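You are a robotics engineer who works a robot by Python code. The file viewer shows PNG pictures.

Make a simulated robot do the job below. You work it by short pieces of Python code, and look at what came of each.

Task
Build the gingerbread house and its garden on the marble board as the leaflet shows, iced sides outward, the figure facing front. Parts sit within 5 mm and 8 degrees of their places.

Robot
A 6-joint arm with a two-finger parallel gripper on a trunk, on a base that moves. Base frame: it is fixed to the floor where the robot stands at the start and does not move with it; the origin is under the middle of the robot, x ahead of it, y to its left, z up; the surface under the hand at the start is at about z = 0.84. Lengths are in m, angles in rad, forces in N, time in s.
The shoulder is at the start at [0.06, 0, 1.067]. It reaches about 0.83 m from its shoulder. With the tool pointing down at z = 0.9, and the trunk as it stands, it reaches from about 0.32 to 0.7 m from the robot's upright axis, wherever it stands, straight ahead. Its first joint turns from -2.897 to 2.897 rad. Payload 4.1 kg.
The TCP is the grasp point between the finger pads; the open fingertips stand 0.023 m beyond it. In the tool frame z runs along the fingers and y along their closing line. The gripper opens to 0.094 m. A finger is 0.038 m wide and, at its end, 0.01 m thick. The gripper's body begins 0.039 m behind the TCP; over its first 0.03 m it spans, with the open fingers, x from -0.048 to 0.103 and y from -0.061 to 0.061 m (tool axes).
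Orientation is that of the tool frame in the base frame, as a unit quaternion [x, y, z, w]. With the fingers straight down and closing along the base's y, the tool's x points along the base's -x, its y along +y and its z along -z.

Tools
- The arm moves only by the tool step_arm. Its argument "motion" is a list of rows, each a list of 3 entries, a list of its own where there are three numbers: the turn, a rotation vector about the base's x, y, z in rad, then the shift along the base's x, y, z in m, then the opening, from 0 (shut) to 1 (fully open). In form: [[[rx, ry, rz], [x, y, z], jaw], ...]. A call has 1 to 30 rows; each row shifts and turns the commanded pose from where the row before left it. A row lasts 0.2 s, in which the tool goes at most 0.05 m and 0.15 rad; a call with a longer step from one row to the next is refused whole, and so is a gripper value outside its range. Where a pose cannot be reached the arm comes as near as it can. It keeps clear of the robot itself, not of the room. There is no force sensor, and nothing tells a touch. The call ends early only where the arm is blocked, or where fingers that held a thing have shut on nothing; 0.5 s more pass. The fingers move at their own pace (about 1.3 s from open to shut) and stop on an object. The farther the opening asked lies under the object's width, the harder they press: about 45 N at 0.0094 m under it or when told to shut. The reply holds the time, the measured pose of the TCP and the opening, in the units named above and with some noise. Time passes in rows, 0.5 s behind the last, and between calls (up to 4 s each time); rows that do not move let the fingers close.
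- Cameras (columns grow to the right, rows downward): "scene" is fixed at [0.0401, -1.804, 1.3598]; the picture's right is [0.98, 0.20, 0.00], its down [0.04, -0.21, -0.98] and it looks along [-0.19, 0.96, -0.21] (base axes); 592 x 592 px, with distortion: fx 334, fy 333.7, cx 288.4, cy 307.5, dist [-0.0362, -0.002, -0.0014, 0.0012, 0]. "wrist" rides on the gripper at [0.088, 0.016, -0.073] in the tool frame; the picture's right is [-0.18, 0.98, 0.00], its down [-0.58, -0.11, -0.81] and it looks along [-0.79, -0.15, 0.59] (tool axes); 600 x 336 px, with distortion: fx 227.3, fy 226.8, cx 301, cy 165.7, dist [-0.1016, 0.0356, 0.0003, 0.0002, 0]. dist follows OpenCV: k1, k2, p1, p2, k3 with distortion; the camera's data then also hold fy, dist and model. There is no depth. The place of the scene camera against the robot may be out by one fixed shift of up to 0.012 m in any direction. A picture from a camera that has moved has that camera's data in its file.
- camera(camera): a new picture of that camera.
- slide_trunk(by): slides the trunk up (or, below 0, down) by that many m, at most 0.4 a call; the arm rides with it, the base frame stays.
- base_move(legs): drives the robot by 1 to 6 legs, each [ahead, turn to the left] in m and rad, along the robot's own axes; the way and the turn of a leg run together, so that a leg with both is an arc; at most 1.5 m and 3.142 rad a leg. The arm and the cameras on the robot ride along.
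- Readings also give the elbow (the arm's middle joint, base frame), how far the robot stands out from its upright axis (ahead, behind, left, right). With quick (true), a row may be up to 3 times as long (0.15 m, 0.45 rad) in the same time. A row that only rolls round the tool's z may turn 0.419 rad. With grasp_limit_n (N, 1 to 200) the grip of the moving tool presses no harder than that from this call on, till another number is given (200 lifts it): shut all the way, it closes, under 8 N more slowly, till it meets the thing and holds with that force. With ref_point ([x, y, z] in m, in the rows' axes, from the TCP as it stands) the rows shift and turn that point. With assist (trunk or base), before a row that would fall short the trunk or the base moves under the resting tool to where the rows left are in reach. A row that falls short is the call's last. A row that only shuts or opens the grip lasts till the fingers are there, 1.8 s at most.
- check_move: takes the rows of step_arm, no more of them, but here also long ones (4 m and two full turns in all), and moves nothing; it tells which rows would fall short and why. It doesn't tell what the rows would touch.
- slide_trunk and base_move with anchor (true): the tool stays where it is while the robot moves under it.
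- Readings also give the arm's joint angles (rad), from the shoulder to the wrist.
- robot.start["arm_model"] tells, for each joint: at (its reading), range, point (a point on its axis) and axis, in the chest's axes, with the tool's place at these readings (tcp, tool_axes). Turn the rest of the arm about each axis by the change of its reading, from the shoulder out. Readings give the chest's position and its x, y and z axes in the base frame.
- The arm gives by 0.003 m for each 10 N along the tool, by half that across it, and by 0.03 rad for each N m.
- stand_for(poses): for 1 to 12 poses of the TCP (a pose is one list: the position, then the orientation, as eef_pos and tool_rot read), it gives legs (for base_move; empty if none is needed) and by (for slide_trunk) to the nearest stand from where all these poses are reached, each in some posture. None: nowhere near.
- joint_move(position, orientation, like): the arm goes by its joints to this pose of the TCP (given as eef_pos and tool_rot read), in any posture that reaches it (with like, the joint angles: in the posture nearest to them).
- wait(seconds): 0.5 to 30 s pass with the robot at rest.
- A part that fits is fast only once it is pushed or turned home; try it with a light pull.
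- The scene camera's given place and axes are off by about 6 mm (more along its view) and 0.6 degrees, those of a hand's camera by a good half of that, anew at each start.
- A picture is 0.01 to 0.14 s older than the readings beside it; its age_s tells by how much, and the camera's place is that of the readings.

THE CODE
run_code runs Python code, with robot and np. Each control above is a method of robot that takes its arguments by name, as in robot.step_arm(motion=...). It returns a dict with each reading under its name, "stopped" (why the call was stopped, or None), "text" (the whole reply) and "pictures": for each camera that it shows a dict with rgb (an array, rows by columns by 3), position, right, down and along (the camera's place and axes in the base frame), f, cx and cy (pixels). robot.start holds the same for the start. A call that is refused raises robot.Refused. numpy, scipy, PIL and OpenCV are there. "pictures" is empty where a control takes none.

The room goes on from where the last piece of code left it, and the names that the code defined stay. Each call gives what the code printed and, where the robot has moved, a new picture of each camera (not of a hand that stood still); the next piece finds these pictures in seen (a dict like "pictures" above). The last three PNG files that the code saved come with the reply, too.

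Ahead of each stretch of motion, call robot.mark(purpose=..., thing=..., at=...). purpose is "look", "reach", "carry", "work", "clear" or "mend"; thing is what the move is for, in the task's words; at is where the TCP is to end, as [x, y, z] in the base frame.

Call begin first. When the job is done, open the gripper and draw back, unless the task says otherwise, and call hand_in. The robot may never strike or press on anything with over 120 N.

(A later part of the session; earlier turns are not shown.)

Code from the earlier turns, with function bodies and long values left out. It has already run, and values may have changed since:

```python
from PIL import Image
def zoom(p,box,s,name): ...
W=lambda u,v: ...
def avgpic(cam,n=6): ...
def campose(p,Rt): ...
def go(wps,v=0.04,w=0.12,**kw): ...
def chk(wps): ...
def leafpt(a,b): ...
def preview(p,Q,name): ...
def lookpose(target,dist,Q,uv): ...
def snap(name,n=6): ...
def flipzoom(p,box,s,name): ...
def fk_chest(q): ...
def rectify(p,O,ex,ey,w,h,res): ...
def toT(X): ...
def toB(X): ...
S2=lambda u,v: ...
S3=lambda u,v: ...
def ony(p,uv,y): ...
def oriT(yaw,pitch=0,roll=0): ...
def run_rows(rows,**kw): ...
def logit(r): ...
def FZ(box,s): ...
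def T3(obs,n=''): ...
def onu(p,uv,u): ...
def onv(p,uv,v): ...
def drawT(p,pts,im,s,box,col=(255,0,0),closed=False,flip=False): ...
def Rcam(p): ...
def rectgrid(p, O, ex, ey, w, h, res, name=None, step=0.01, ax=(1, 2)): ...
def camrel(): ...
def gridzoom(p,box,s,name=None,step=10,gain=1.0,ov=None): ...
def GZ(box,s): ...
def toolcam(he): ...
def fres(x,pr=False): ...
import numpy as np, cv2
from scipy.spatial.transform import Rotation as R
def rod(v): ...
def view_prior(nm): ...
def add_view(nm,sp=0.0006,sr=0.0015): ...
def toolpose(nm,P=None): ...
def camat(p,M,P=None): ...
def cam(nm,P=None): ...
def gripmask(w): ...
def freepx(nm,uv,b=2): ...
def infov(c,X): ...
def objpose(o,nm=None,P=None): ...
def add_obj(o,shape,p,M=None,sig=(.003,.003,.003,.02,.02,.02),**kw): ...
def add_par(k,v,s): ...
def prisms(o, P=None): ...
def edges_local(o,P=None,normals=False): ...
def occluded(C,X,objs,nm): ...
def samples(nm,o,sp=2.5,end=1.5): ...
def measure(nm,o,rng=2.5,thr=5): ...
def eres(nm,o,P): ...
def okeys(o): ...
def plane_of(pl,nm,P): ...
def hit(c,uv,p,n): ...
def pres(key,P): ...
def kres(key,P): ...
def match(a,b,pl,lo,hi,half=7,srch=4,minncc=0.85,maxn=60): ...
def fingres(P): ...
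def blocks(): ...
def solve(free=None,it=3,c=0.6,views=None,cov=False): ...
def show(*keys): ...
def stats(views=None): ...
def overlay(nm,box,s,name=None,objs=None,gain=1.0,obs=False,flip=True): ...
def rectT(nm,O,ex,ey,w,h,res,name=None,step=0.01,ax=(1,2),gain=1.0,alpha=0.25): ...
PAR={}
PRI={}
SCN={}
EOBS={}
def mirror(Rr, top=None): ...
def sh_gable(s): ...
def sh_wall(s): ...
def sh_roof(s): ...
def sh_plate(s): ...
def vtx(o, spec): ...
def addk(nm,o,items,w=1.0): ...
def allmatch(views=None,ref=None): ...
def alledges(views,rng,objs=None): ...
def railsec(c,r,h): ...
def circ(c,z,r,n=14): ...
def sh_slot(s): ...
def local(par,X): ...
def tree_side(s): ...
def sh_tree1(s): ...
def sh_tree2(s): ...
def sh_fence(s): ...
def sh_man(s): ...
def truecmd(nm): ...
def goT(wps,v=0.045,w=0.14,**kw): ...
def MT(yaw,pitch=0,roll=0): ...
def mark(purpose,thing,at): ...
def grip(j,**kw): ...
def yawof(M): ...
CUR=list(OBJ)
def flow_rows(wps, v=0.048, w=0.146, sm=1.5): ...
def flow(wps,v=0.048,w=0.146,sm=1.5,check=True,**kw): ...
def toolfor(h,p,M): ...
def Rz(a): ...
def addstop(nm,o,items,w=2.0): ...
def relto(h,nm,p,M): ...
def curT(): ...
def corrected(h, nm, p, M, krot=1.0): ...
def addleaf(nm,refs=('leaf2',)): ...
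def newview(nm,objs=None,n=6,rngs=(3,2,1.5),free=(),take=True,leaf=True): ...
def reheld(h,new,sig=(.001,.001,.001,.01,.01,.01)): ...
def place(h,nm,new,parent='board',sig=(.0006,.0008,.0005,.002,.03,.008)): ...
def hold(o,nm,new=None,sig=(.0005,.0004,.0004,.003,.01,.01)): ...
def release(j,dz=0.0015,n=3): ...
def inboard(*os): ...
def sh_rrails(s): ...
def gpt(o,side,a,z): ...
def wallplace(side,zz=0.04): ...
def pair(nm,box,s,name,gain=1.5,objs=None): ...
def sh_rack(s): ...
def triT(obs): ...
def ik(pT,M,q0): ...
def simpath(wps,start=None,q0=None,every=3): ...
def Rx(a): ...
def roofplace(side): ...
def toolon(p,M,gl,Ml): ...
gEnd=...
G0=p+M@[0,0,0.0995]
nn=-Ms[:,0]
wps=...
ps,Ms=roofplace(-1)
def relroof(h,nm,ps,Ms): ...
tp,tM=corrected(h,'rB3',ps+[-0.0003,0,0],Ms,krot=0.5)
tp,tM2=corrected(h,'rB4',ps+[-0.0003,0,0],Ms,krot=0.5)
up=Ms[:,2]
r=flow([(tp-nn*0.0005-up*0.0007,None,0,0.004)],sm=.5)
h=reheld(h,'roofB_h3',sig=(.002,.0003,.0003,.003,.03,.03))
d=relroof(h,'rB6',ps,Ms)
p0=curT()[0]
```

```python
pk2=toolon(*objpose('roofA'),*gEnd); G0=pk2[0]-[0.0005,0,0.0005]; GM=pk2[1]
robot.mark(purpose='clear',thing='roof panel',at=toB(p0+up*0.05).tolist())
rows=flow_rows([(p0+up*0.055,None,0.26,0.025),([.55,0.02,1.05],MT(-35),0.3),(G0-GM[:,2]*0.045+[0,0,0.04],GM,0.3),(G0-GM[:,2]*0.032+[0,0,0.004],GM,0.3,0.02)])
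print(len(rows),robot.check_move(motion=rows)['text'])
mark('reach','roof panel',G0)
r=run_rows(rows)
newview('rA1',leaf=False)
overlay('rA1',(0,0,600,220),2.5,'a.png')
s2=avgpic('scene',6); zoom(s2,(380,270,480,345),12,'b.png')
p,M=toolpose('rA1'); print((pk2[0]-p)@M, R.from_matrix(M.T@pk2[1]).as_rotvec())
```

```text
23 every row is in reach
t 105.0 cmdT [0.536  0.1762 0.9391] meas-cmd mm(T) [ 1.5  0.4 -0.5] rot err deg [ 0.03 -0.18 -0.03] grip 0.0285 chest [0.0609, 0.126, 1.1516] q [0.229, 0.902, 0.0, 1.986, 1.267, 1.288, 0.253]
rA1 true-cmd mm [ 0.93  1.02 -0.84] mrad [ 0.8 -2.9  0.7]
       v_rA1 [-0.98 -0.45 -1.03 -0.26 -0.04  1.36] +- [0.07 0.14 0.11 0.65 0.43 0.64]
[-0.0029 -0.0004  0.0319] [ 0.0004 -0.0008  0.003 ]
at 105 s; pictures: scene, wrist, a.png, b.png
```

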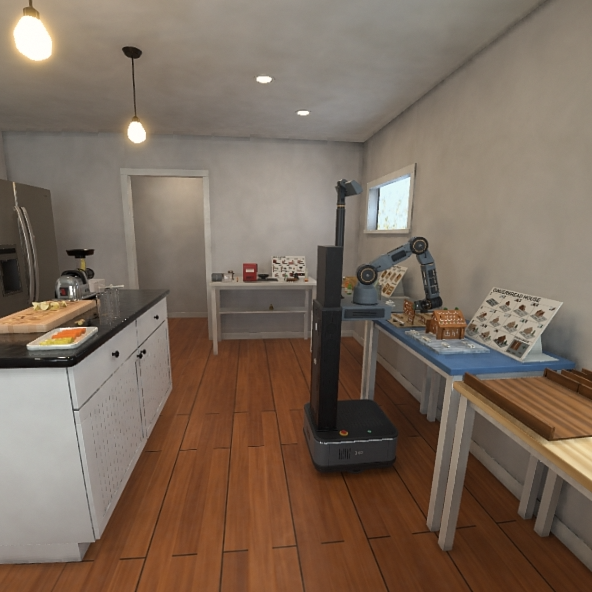

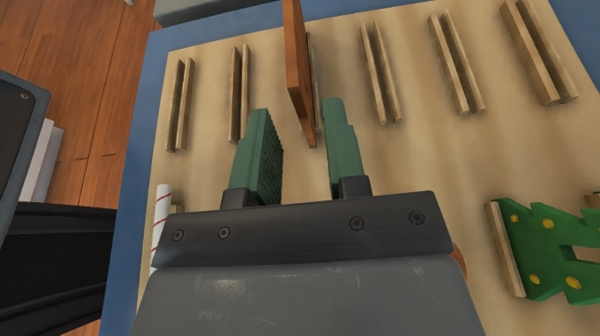

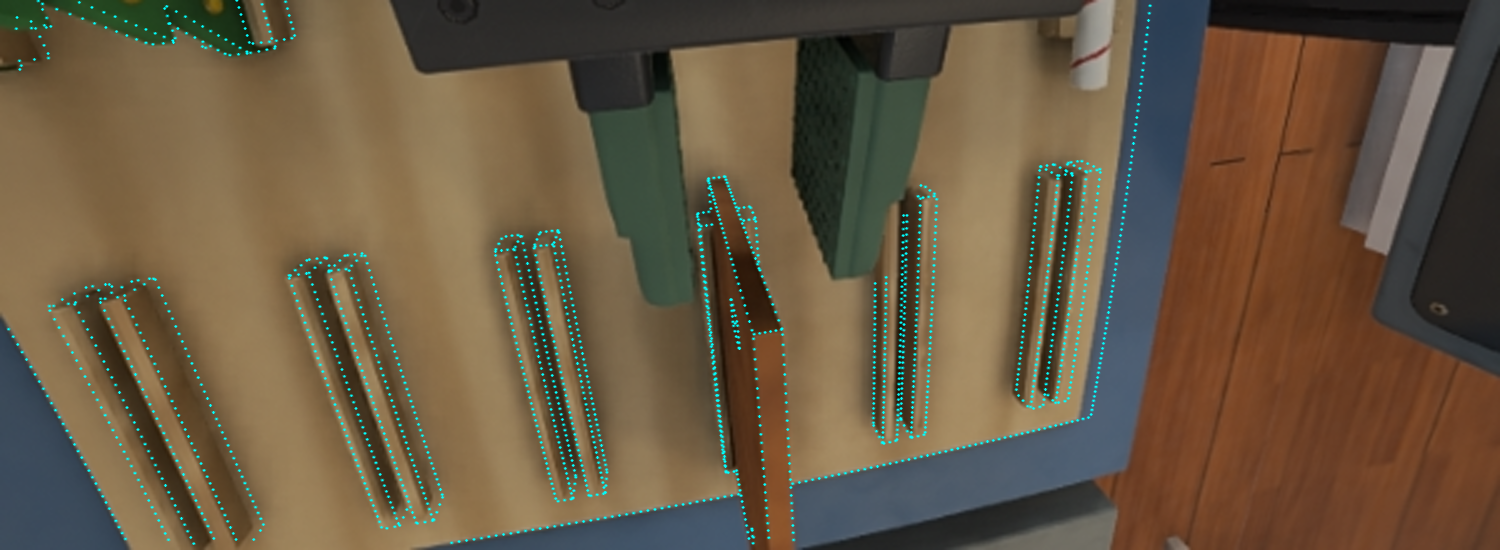

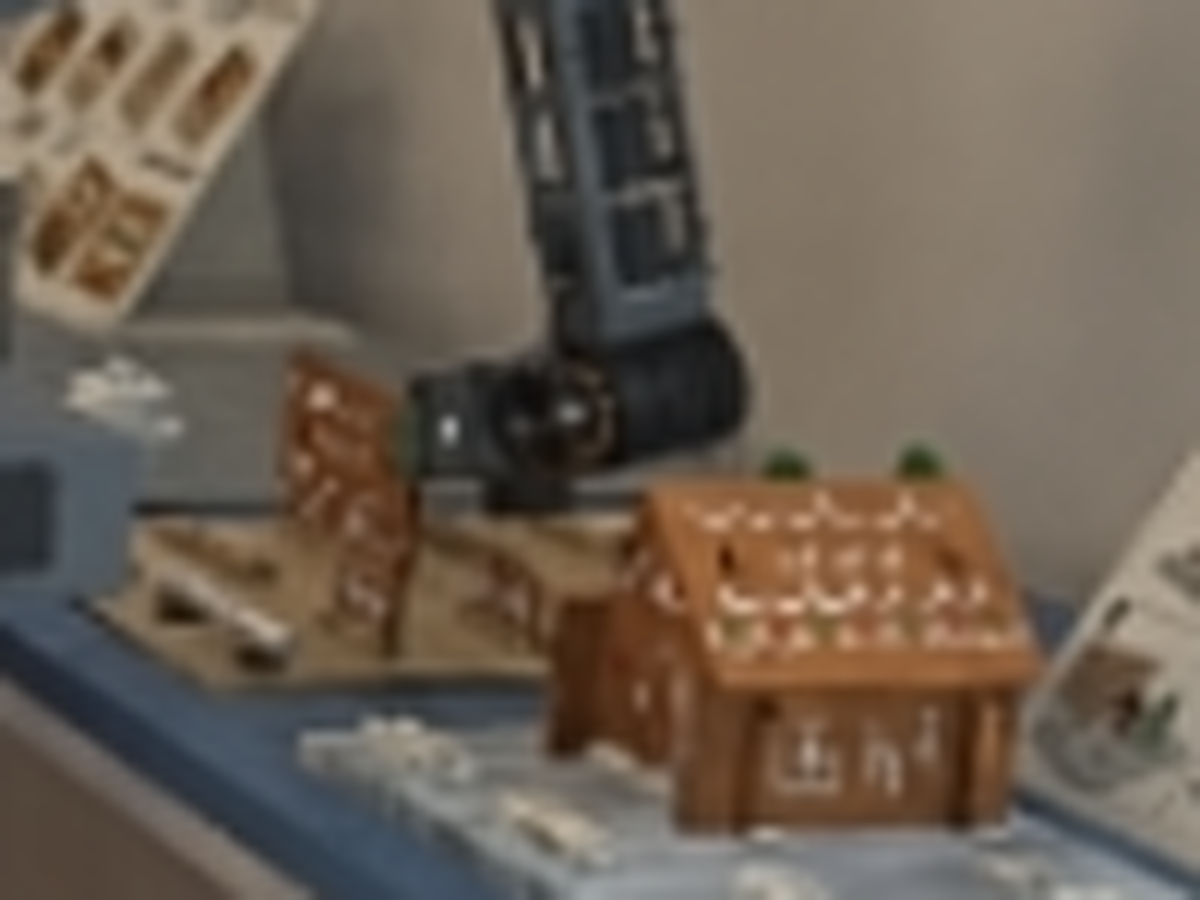

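```python
PAR['s_rack'][3]=0.2135; PRI['s_rack'][0][3]=.2135
a,b=truecmd('rA1'); G0=pk2[0]-a*[1,1,0.5]
r=flow([(G0,None,0.3,0.013)],sm=1)
newview('rA2',leaf=False,free=['s_rack'])
p,M=toolpose('rA2'); print((pk2[0]-p)@M, R.from_matrix(M.T@pk2[1]).as_rotvec())
r=grip(0,grasp_limit_n=32); assert r['grip_width']>0.004
newview('rA3',leaf=False); EOBS.pop(('rA3','roofA'),None); solve(['v_rA3'],it=2,c=.4)
Image.fromarray(np.vstack([overlay(n,(0,0,600,300),2.4) for n in('rA2','rA3')])).save('a.png')
p,M=toolpose('rA3'); q,N=objpose('roofA')
for x in([.019,0,.023],[-.019,0,.023],[.019,0,0.003]): print((p+M@x-q)@N)
```

```text
t 106.1 cmdT [0.5359 0.2053 0.9251] meas-cmd mm(T) [0.2 0.1 0.9] rot err deg [-0.03 -0.1   0.02] grip 0.0285 chest [0.061, 0.1261, 1.1516] q [0.155, 0.937, 0.0, 1.986, 1.346, 1.262, 0.223]
rA2 true-cmd mm [1.28 0.02 0.38] mrad [-0.5 -0.7  3. ]
       v_rA2 [ 0.34 -0.61 -0.5  -0.07  1.05  2.38] +- [0.06 0.14 0.19 0.57 0.54 0.51]
      s_rack [224.62 164.65   5.95 214.74] +- [0.04 0.03 0.07 0.31]
[-0.0004 -0.0004  0.0012] [-0.0026  0.0005  0.0016]
t 107.6 cmdT [0.5359 0.2053 0.9251] meas-cmd mm(T) [0.2 0.2 0.7] rot err deg [-0.03 -0.1   0.02] grip 0.0068 chest [0.061, 0.1261, 1.1516] q [0.155, 0.937, 0.0, 1.986, 1.346, 1.262, 0.223]
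rA3 true-cmd mm [1.19 0.17 0.12] mrad [-0.8 -0.8  2.7]
       v_rA3 [ 0.23 -0.54 -0.55 -0.19  0.89  2.17] +- [0.05 0.14 0.08 0.56 0.27 0.49]
[ 0.     -0.0573  0.0879]
[ 0.0001 -0.0703  0.0522]
[ 0.0001 -0.0761  0.0947]
at 108 s; pictures: scene, wrist, a.png
```

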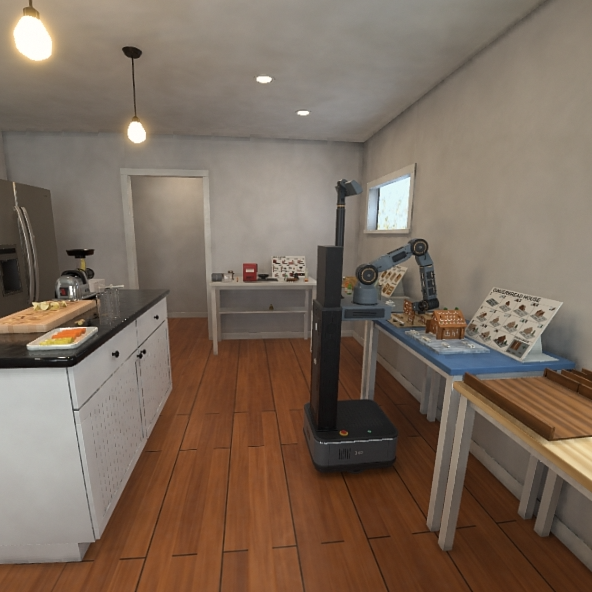

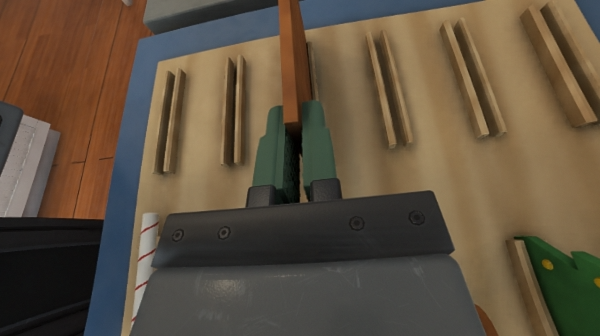

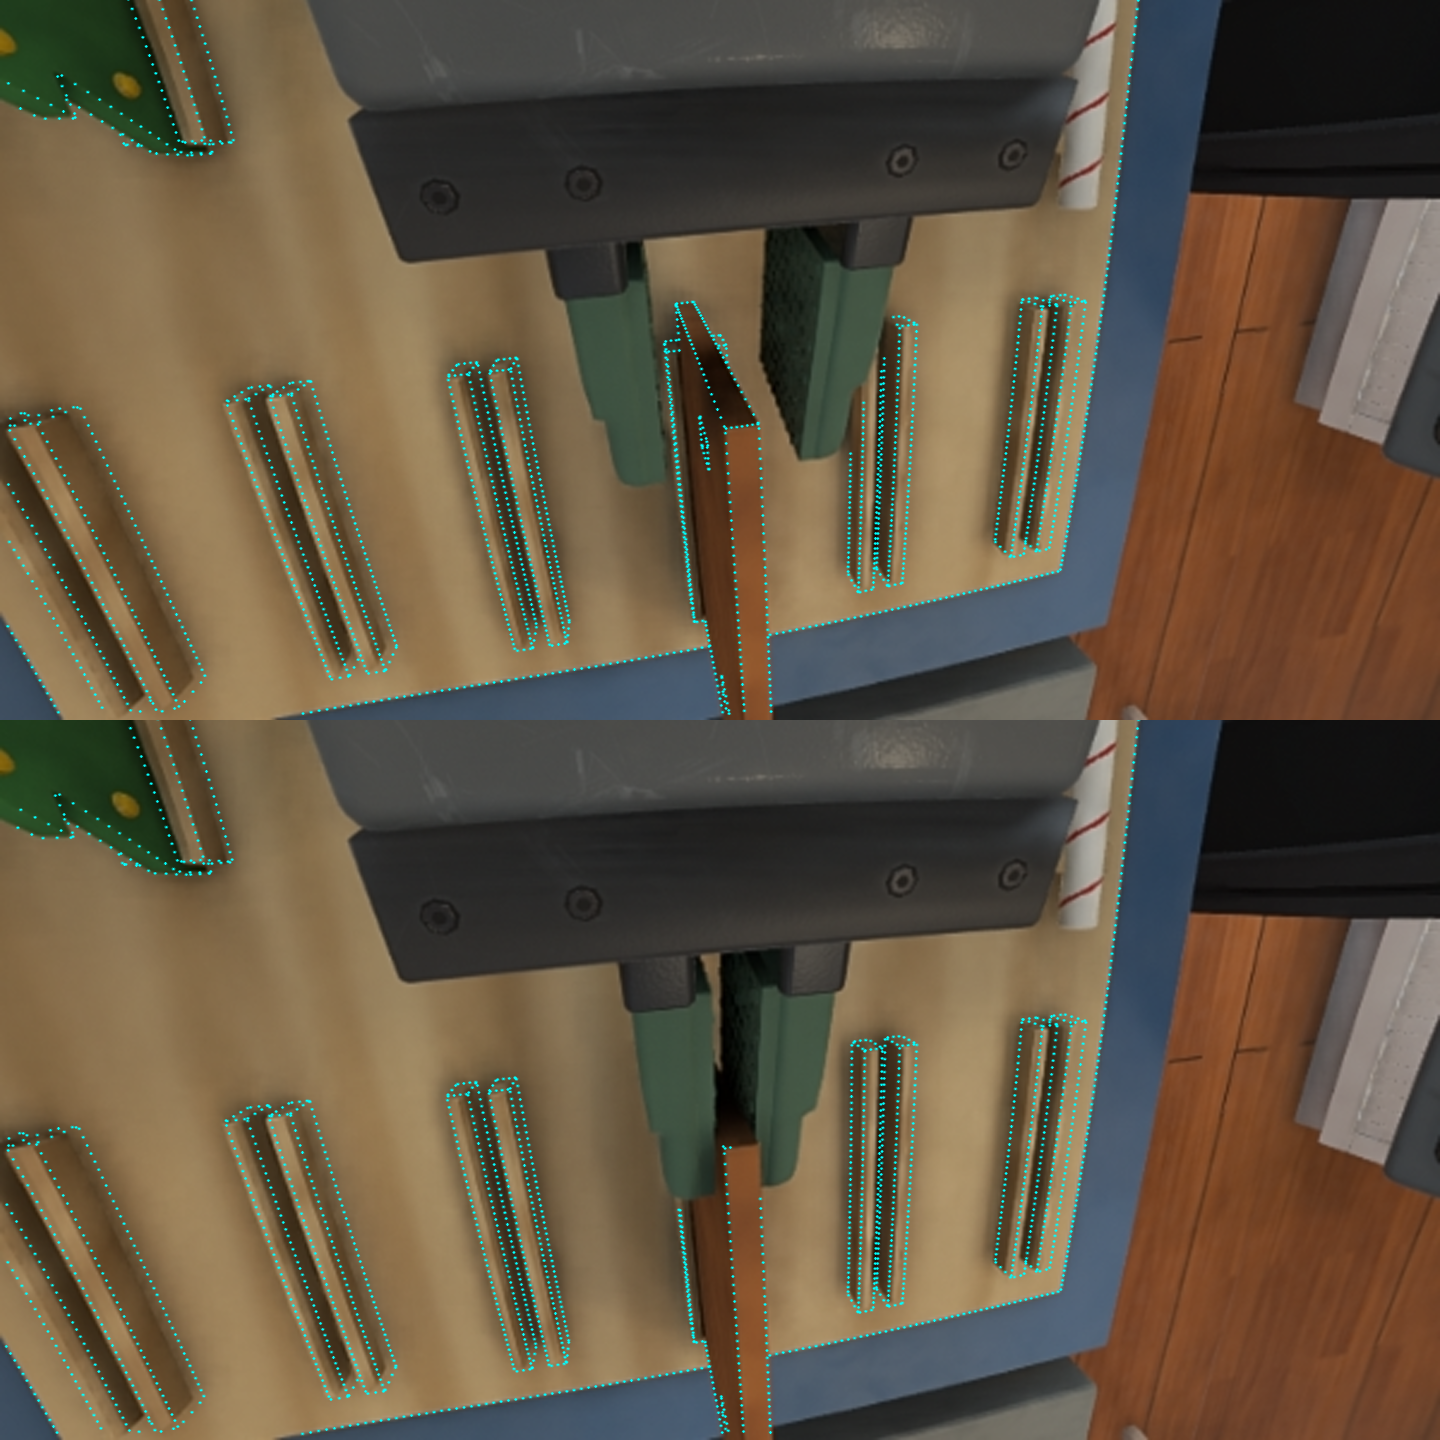

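```python
h=hold('roofA','rA3',sig=(.001,.0003,.0003,.003,.01,.02))
ps,Ms=roofplace(1); tp,tM=toolfor(h,ps,Ms); nn=-Ms[:,0]; up=Ms[:,2]; print(tp,nn)
mark('carry','roof panel',tp)
wps=[(G0+[0,0,0.025],None,0,0.015),([0.545,0.205,1.05],None,0,0.04),(tp+[0.025,0.07,0.065],tM,0),(tp+nn*0.045-[0.002,0,0],tM,0,0.025),(tp+nn*0.024-[0.001,0,0.0005],tM,0,0.015)]
r=flow(wps,w=0.13)
newview('rA4',free=['o_'+h,'o_RR'],rngs=(4,2.5,1.5))
relroof(h,'rA4',ps,Ms); overlay('rA4',(100,0,600,260),3,'a.png'); relroof('RR','rA4',*roofplace(-1))
Image.fromarray(np.hstack([overlay('rA3',(265,0,335,140),7,objs=[],gain=1.6),overlay('rA4',(265,0,335,140),7,objs=[],gain=1.6),overlay('rA4',(265,0,335,140),7,gain=1.6)])).save('b.png')
```

```text
[ 0.4199 -0.1501  0.9789] [0.0019 0.7071 0.7071]
t 112.7 cmdT [ 0.4189 -0.1331  0.9954] meas-cmd mm(T) [ 1.2  0.2 -0.7] rot err deg [ 0.05  0.26 -0.06] grip 0.0067 chest [0.0611, 0.126, 1.1515] q [1.237, 0.682, 0.0, 2.372, 1.63, 1.318, 0.909]
rA4 true-cmd mm [ 0.72 -0.31 -0.39] mrad [ 2.   4.3 -0.4]
       v_rA4 [-0.56 -1.36  0.38  0.03 -1.26  1.69] +- [0.09 0.07 0.1  0.56 0.67 0.45]
   o_roofA_h [ 0.15  0.04  0.09 -0.42 -1.19  0.31] +- [0.16 0.27 0.28 2.28 2.19 2.09]
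        o_RR [-0.27 -0.13 -0.57  2.65 -1.09 -5.11] +- [0.38 0.2  0.17 2.1  3.72 1.11]
hole -1 (in,along,up) mm [-22.98  -0.27  -0.4 ]
hole 1 (in,along,up) mm [-22.68  -0.27  -0.71]
rot [-3.1  0.8 -3. ]
hole -1 (in,along,up) mm [-0.39  0.06 -1.06]
hole 1 (in,along,up) mm [-0.11  0.06 -1.17]
rot [-1.1 -9.1 -2.8]
at 113 s; pictures: scene, wrist, a.png, b.png
```

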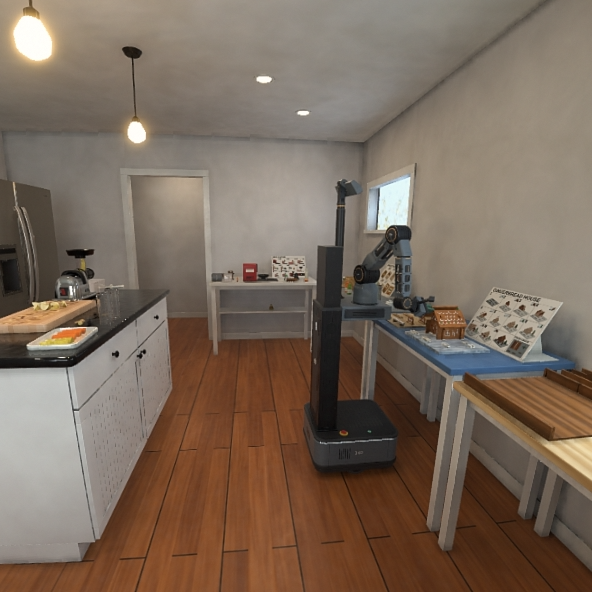

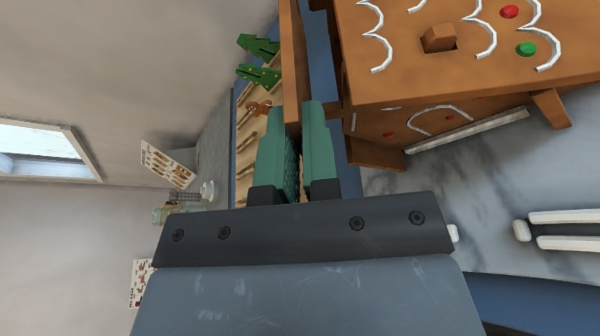

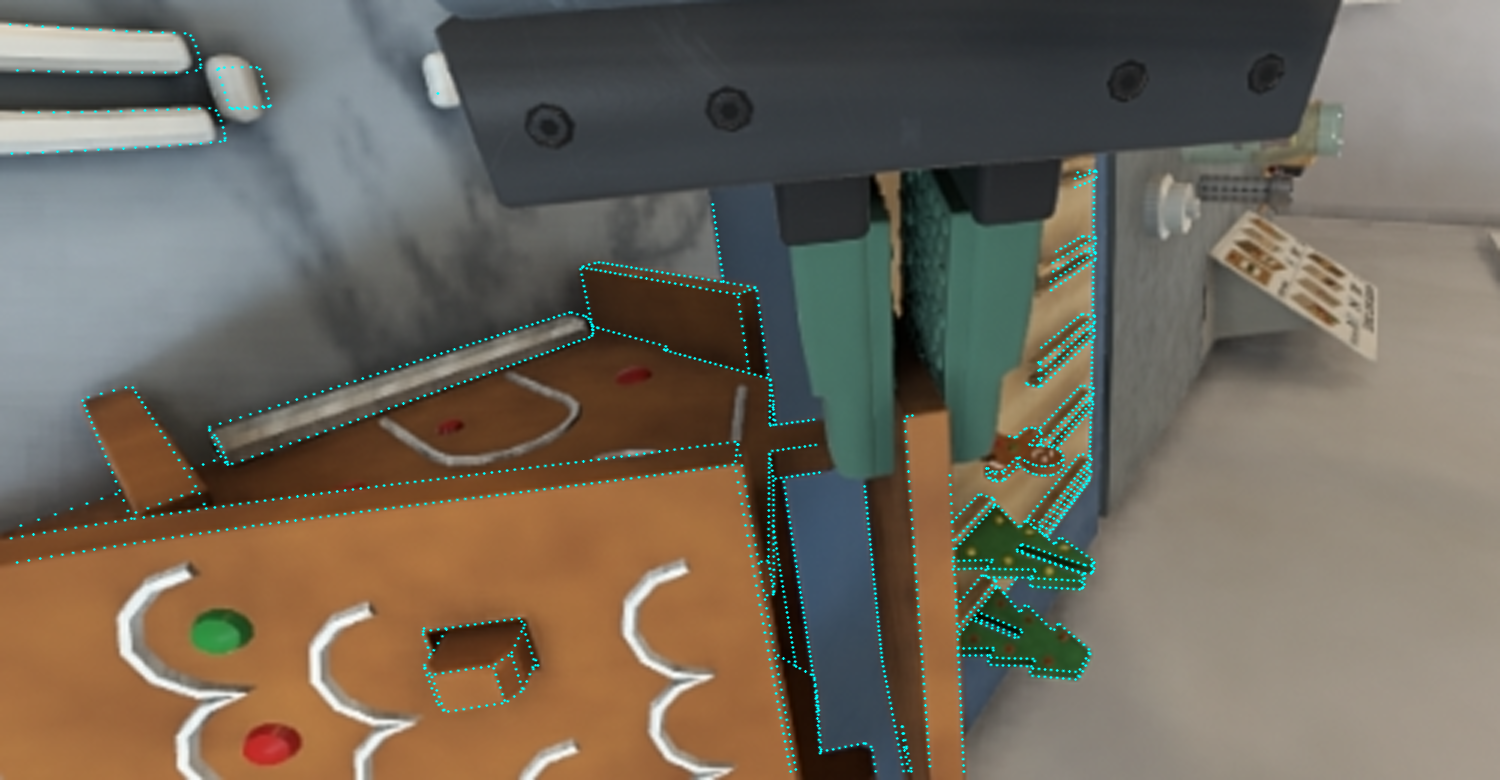

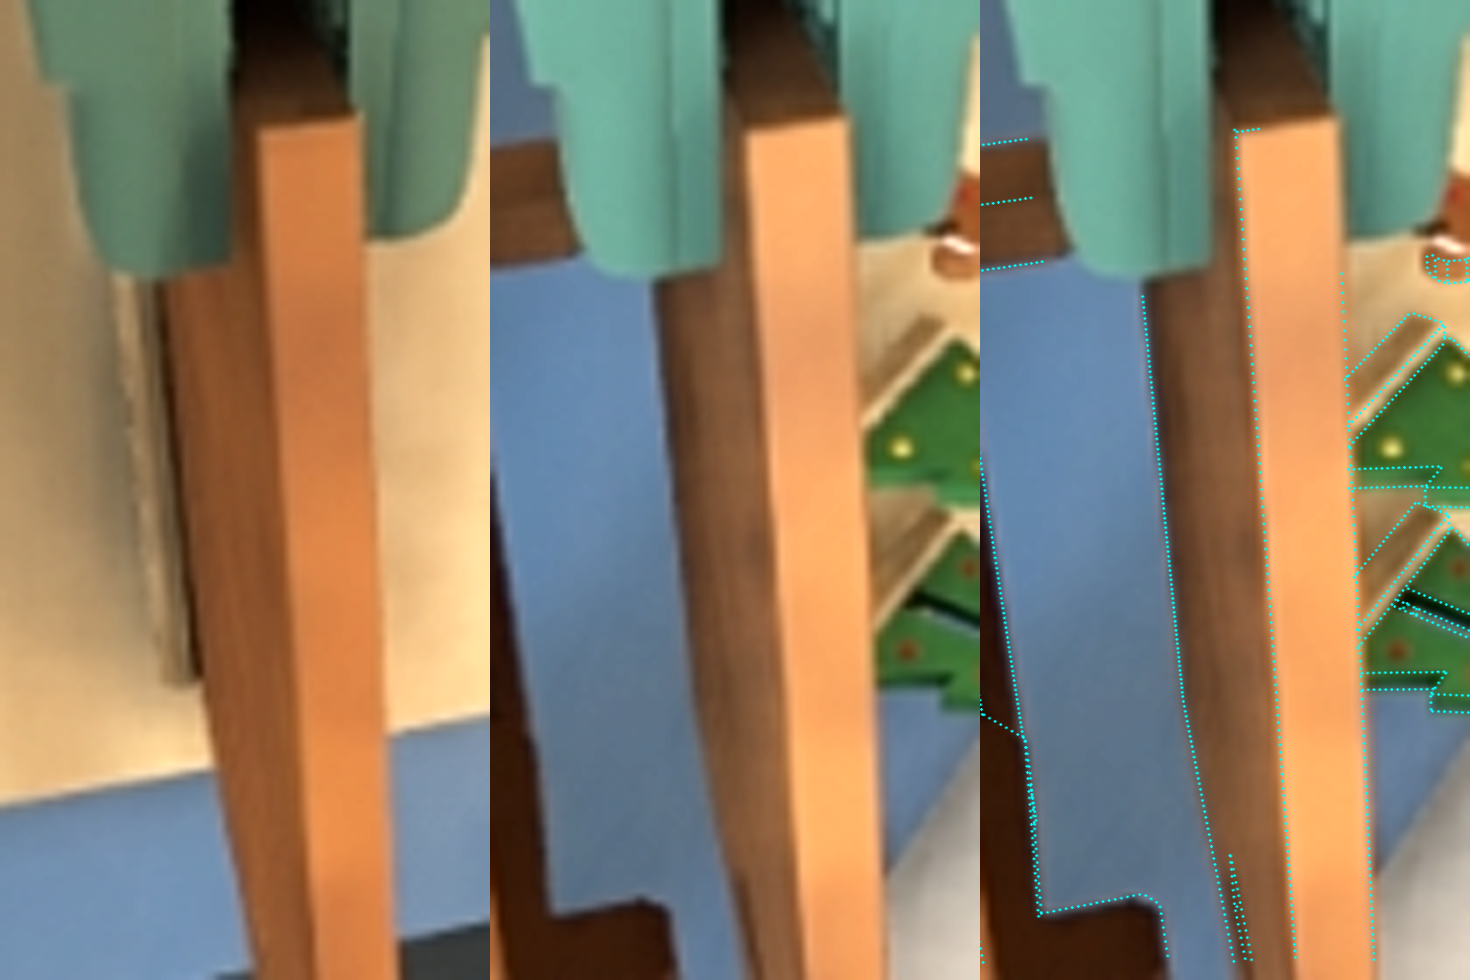

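```python
tp,tM=corrected(h,'rA4',ps-up*0.0002,Ms,krot=0.7)
r=flow([(tp+nn*0.016,tM,0,0.004)],sm=.5)
newview('rA5',leaf=False); d=relroof(h,'rA5',ps,Ms); assert abs(d[1])<.0013 and abs(d[2])<.0015
tp=curT()[0]-Ms@d-up*0.0002
r=flow([(tp+nn*0.0095,None,0,0.003)],sm=.5)
h=reheld(h,'roofA_h2',sig=(.003,.0003,.0003,.003,.03,.05))
newview('rA6',free=['o_'+h],leaf=False); d=relroof(h,'rA6',ps,Ms); pair('rA6',(260,0,360,140),7,'b.png')
```

```text
t 113.7 cmdT [ 0.4191 -0.1382  0.9905] meas-cmd mm(T) [-0.6 -0.9 -1. ] rot err deg [-0.04 -0.02 -0.25] grip 0.0067 chest [0.0611, 0.126, 1.1515] q [1.243, 0.71, 0.0, 2.347, 1.627, 1.323, 0.904]
rA5 true-cmd mm [ 0.7 -1.  -0.8] mrad [ 0.8  0.4 -0.4]
       v_rA5 [ 0.23 -0.28 -0.25  0.47  0.02  3.34] +- [0.06 0.05 0.09 0.51 0.52 0.39]
hole -1 (in,along,up) mm [-15.27   0.02   0.06]
hole 1 (in,along,up) mm [-15.45   0.02   0.25]
rot [ 1.9 -0.6  1.8]
t 114.8 cmdT [ 0.4191 -0.1421  0.9861] meas-cmd mm(T) [0.5 0.2 0. ] rot err deg [-0.04 -0.02 -0.25] grip 0.0067 chest [0.0611, 0.126, 1.1516] q [1.246, 0.726, 0.0, 2.33, 1.623, 1.323, 0.904]
rA6 true-cmd mm [ 1.15 -0.18  0.11] mrad [-0.5  1.5 -1.4]
       v_rA6 [ 0.34 -0.62 -0.28 -0.37  0.73  2.45] +- [0.07 0.07 0.09 0.5  0.54 0.4 ]
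  o_roofA_h2 [-0.09  0.02  0.09  0.02  1.43 -1.11] +- [0.16 0.26 0.28 2.26 2.25 2.09]
hole -1 (in,along,up) mm [-10.62   0.45  -0.14]
hole 1 (in,along,up) mm [-10.54   0.45   0.04]
rot [ 1.9 -0.5 -0.8]
at 115 s; pictures: scene, wrist, b.png
```

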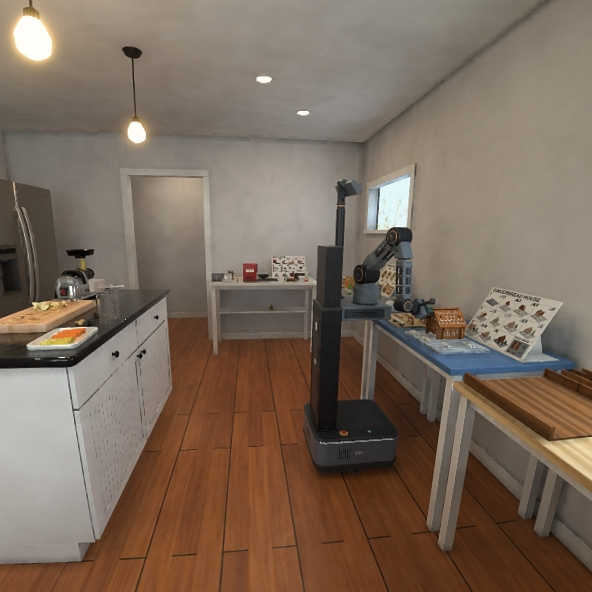

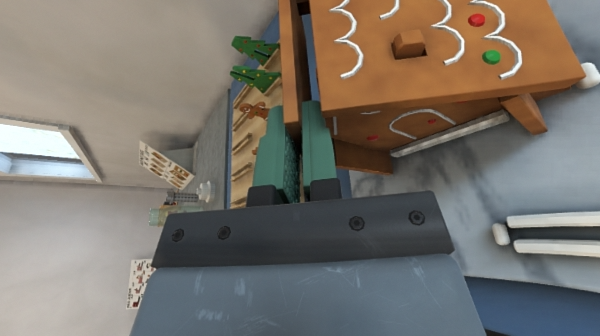

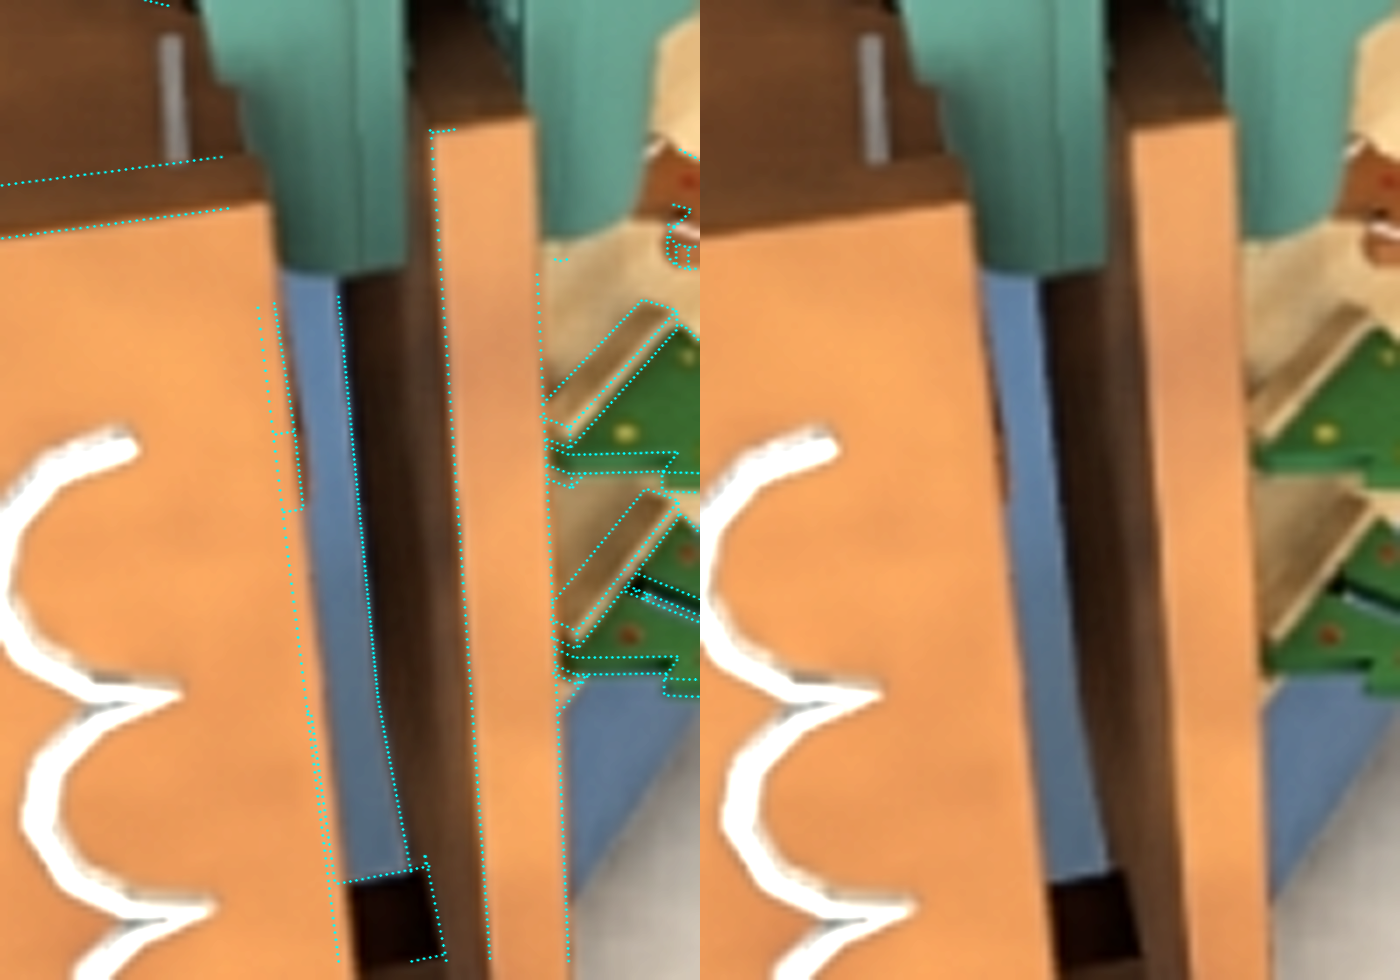

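```python
a=overlay('rA6',(220,0,600,180),4,gain=1.2)
PAR['v_rA6'][:3]+=-nn*0.001
for rng in(2,1.5):
    alledges(['rA6'],rng); solve(['v_rA6','o_'+h],it=2,c=rng/4)
print(truecmd('rA6')); d=relroof(h,'rA6',ps,Ms); stats(['rA6'])
b=overlay('rA6',(220,0,600,180),4,gain=1.2); Image.fromarray(np.vstack([a,b])).save('a.png'); overlay('rA5',(220,0,600,180),4,'b.png',gain=1.2);
```

```text
(array([ 0.001 , -0.0011, -0.0004]), array([ 0.0011,  0.0016, -0.0005]))
hole -1 (in,along,up) mm [-9.68  0.29  0.08]
hole 1 (in,along,up) mm [-9.65  0.29  0.19]
rot [ 1.1  1.2 -0.3]
('e', 'rA6', 'board') 33 med|r| 0.12; ('e', 'rA6', 'rack') 51 med|r| 0.12; ('e', 'rA6', 'fenB') 1 med|r| 0.21; ('e', 'rA6', 'man') 28 med|r| 0.28; ('e', 'rA6', 'tree1') 76 med|r| 0.25; ('e', 'rA6', 'tree2') 51 med|r| 0.20; ('e', 'rA6', 'GB') 10 med|r| 0.28; ('e', 'rA6', 'GF') 68 med|r| 0.41; ('e', 'rA6', 'WR') 43 med|r| 0.45; ('e', 'rA6', 'WL') 55 med|r| 0.18; ('e', 'rA6', 'RR') 215 med|r| 0.13; ('e', 'rA6', 'roofA_h2') 108 med|r| 0.14;
at 115 s; pictures: a.png, b.png
```

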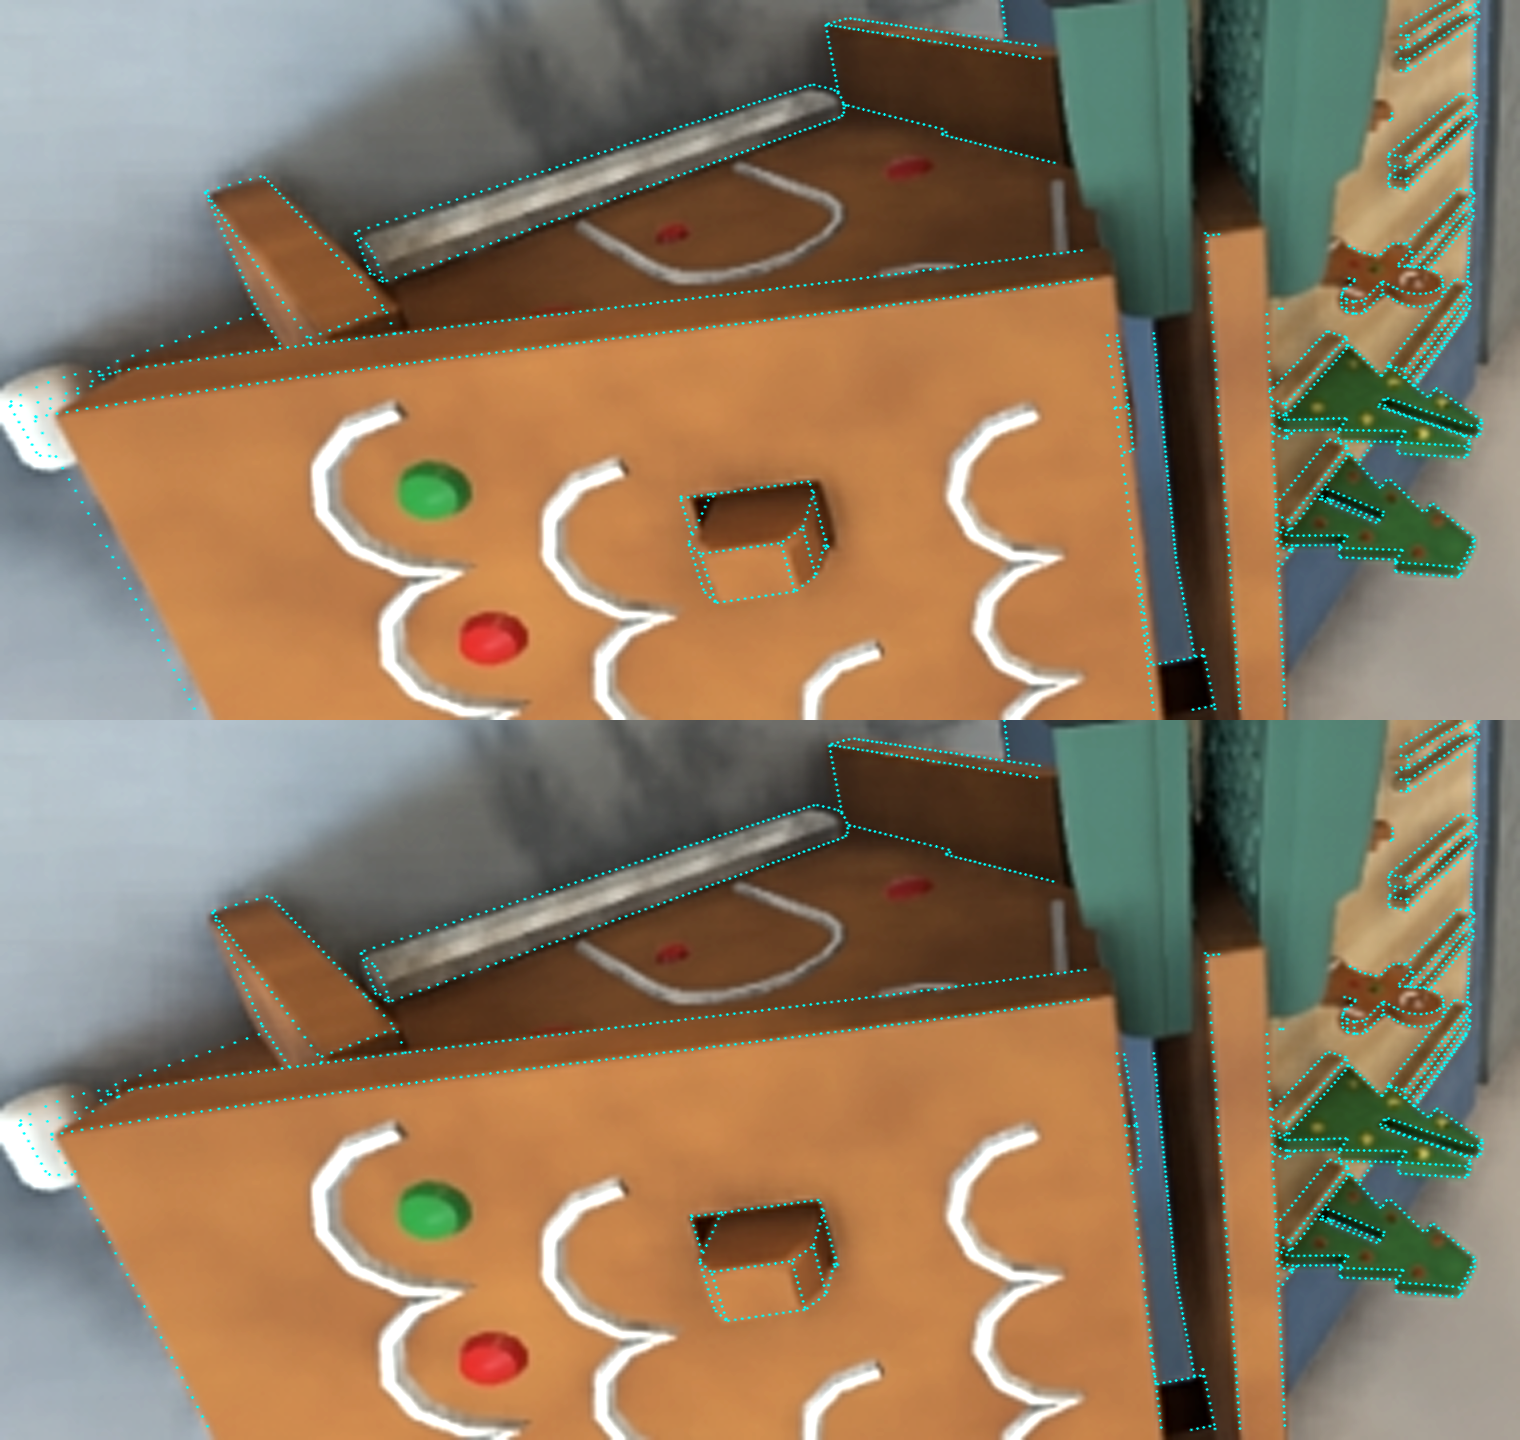

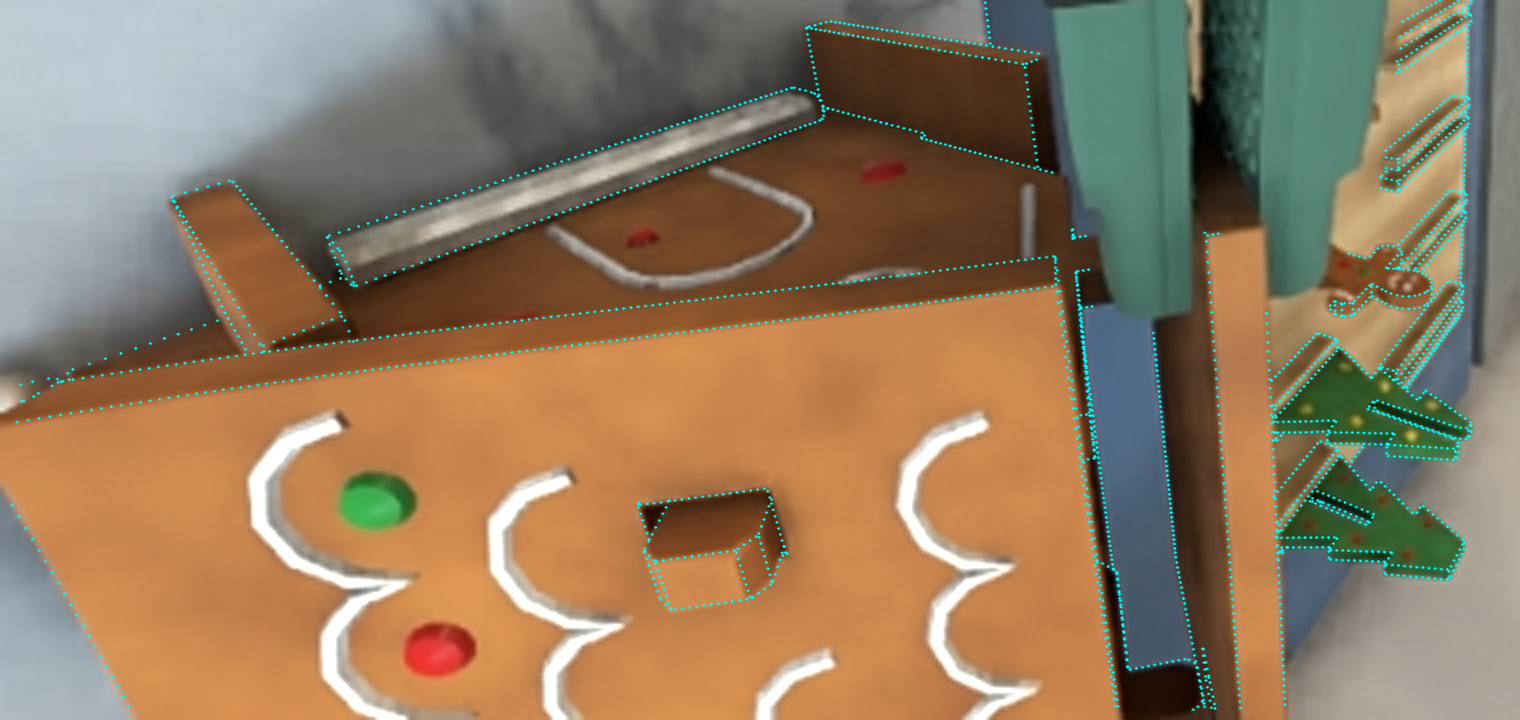

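```python
tp=curT()[0]-Ms@(d*[1,0.5,1])
r=flow([(tp-nn*0.0002-up*0.0007,None,0,0.004)],sm=.5)
def seedview(nm,prev):
    add_view(nm); a,b=truecmd(prev); a2,b2=truecmd(nm); PAR['v_'+nm][:3]=0.7*(a-a2); PAR['v_'+nm][3:]=0.4*(b-b2)
def newview(nm,objs=None,n=6,rngs=(4,2.5,1.5),free=(),take=True,leaf=True,prev=None):
    if take: snap(nm,n)
    if prev: seedview(nm,prev)
    else: add_view(nm)
    SCN[nm]=list(CUR if objs is None else objs)
    if leaf: addleaf(nm)
    for rng in rngs:
        alledges([nm],rng); solve(['v_'+nm]+list(free),it=3,c=rng/3.5)
    a,b=truecmd(nm); print(nm,'true-cmd mm',np.round(a*1e3,2),'mrad',np.round(b*1e3,1)); show('v_'+nm,*free)
h=reheld(h,'roofA_h3',sig=(.003,.0003,.0003,.003,.03,.05))
newview('rA7',free=['o_'+h],leaf=False,prev='rA6'); d=relroof(h,'rA7',ps,Ms); overlay('rA7',(220,0,600,180),4,'b.png',gain=1.2); assert d[0]>-0.0012
place(h,'rA7','RL',sig=(.001,.0006,.001,.004,.015,.01)); p0,M0=curT()
mark('clear','roof panel',p0-M0[:,2]*0.035)
release(0.22,dz=0.0)
newview('rA8',free=['o_RL'],leaf=False,prev='rA7'); relroof('RL','rA8',ps,Ms); overlay('rA8',(220,0,600,180),4,'a.png',gain=1.2);
```

```text
t 115.9 cmdT [ 0.4189 -0.1485  0.9785] meas-cmd mm(T) [ 2.1  0.7 -0.1] rot err deg [-0.04 -0.02 -0.25] grip 0.0067 chest [0.0611, 0.1261, 1.1516] q [1.251, 0.757, 0.0, 2.3, 1.618, 1.325, 0.902]
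rA7 true-cmd mm [ 1.54 -0.79 -0.49] mrad [ 1.2  0.2 -0.9]
       v_rA7 [-0.46 -1.88 -0.05  0.96  0.16  2.45] +- [0.05 0.04 0.07 0.46 0.5  0.39]
  o_roofA_h3 [-0.72 -0.02  0.11 -0.05 10.13 -1.02] +- [ 2.1   0.27  0.29  2.28 20.94  3.16]
hole -1 (in,along,up) mm [-0.15  0.68 -0.89]
hole 1 (in,along,up) mm [-0.09  0.68 -0.66]
rot [ 2.3 11.3 -0.6]
t 117.0 cmdT [ 0.4189 -0.1485  0.9785] meas-cmd mm(T) [ 2.1  0.6 -0.2] rot err deg [ 0.16 -0.02 -0.1 ] grip 0.0205 chest [0.061, 0.126, 1.1516] q [1.251, 0.757, 0.0, 2.3, 1.62, 1.325, 0.902]
rA8 true-cmd mm [ 1.62 -0.88 -0.49] mrad [ 2.3  0.7 -0.7]
       v_rA8 [-0.35 -1.89  0.04  0.22  0.7   1.28] +- [0.05 0.05 0.07 0.43 0.5  0.4 ]
        o_RL [ 0.99 -0.24  0.8   2.09 -7.07 -4.16] +- [0.3  0.37 0.74 2.83 2.52 2.35]
hole -1 (in,along,up) mm [ 0.22  0.3  -0.19]
hole 1 (in,along,up) mm [0.7  0.3  0.25]
rot [ 4.4  4.3 -4.8]
at 117 s; pictures: scene, wrist, b.png, a.png
```

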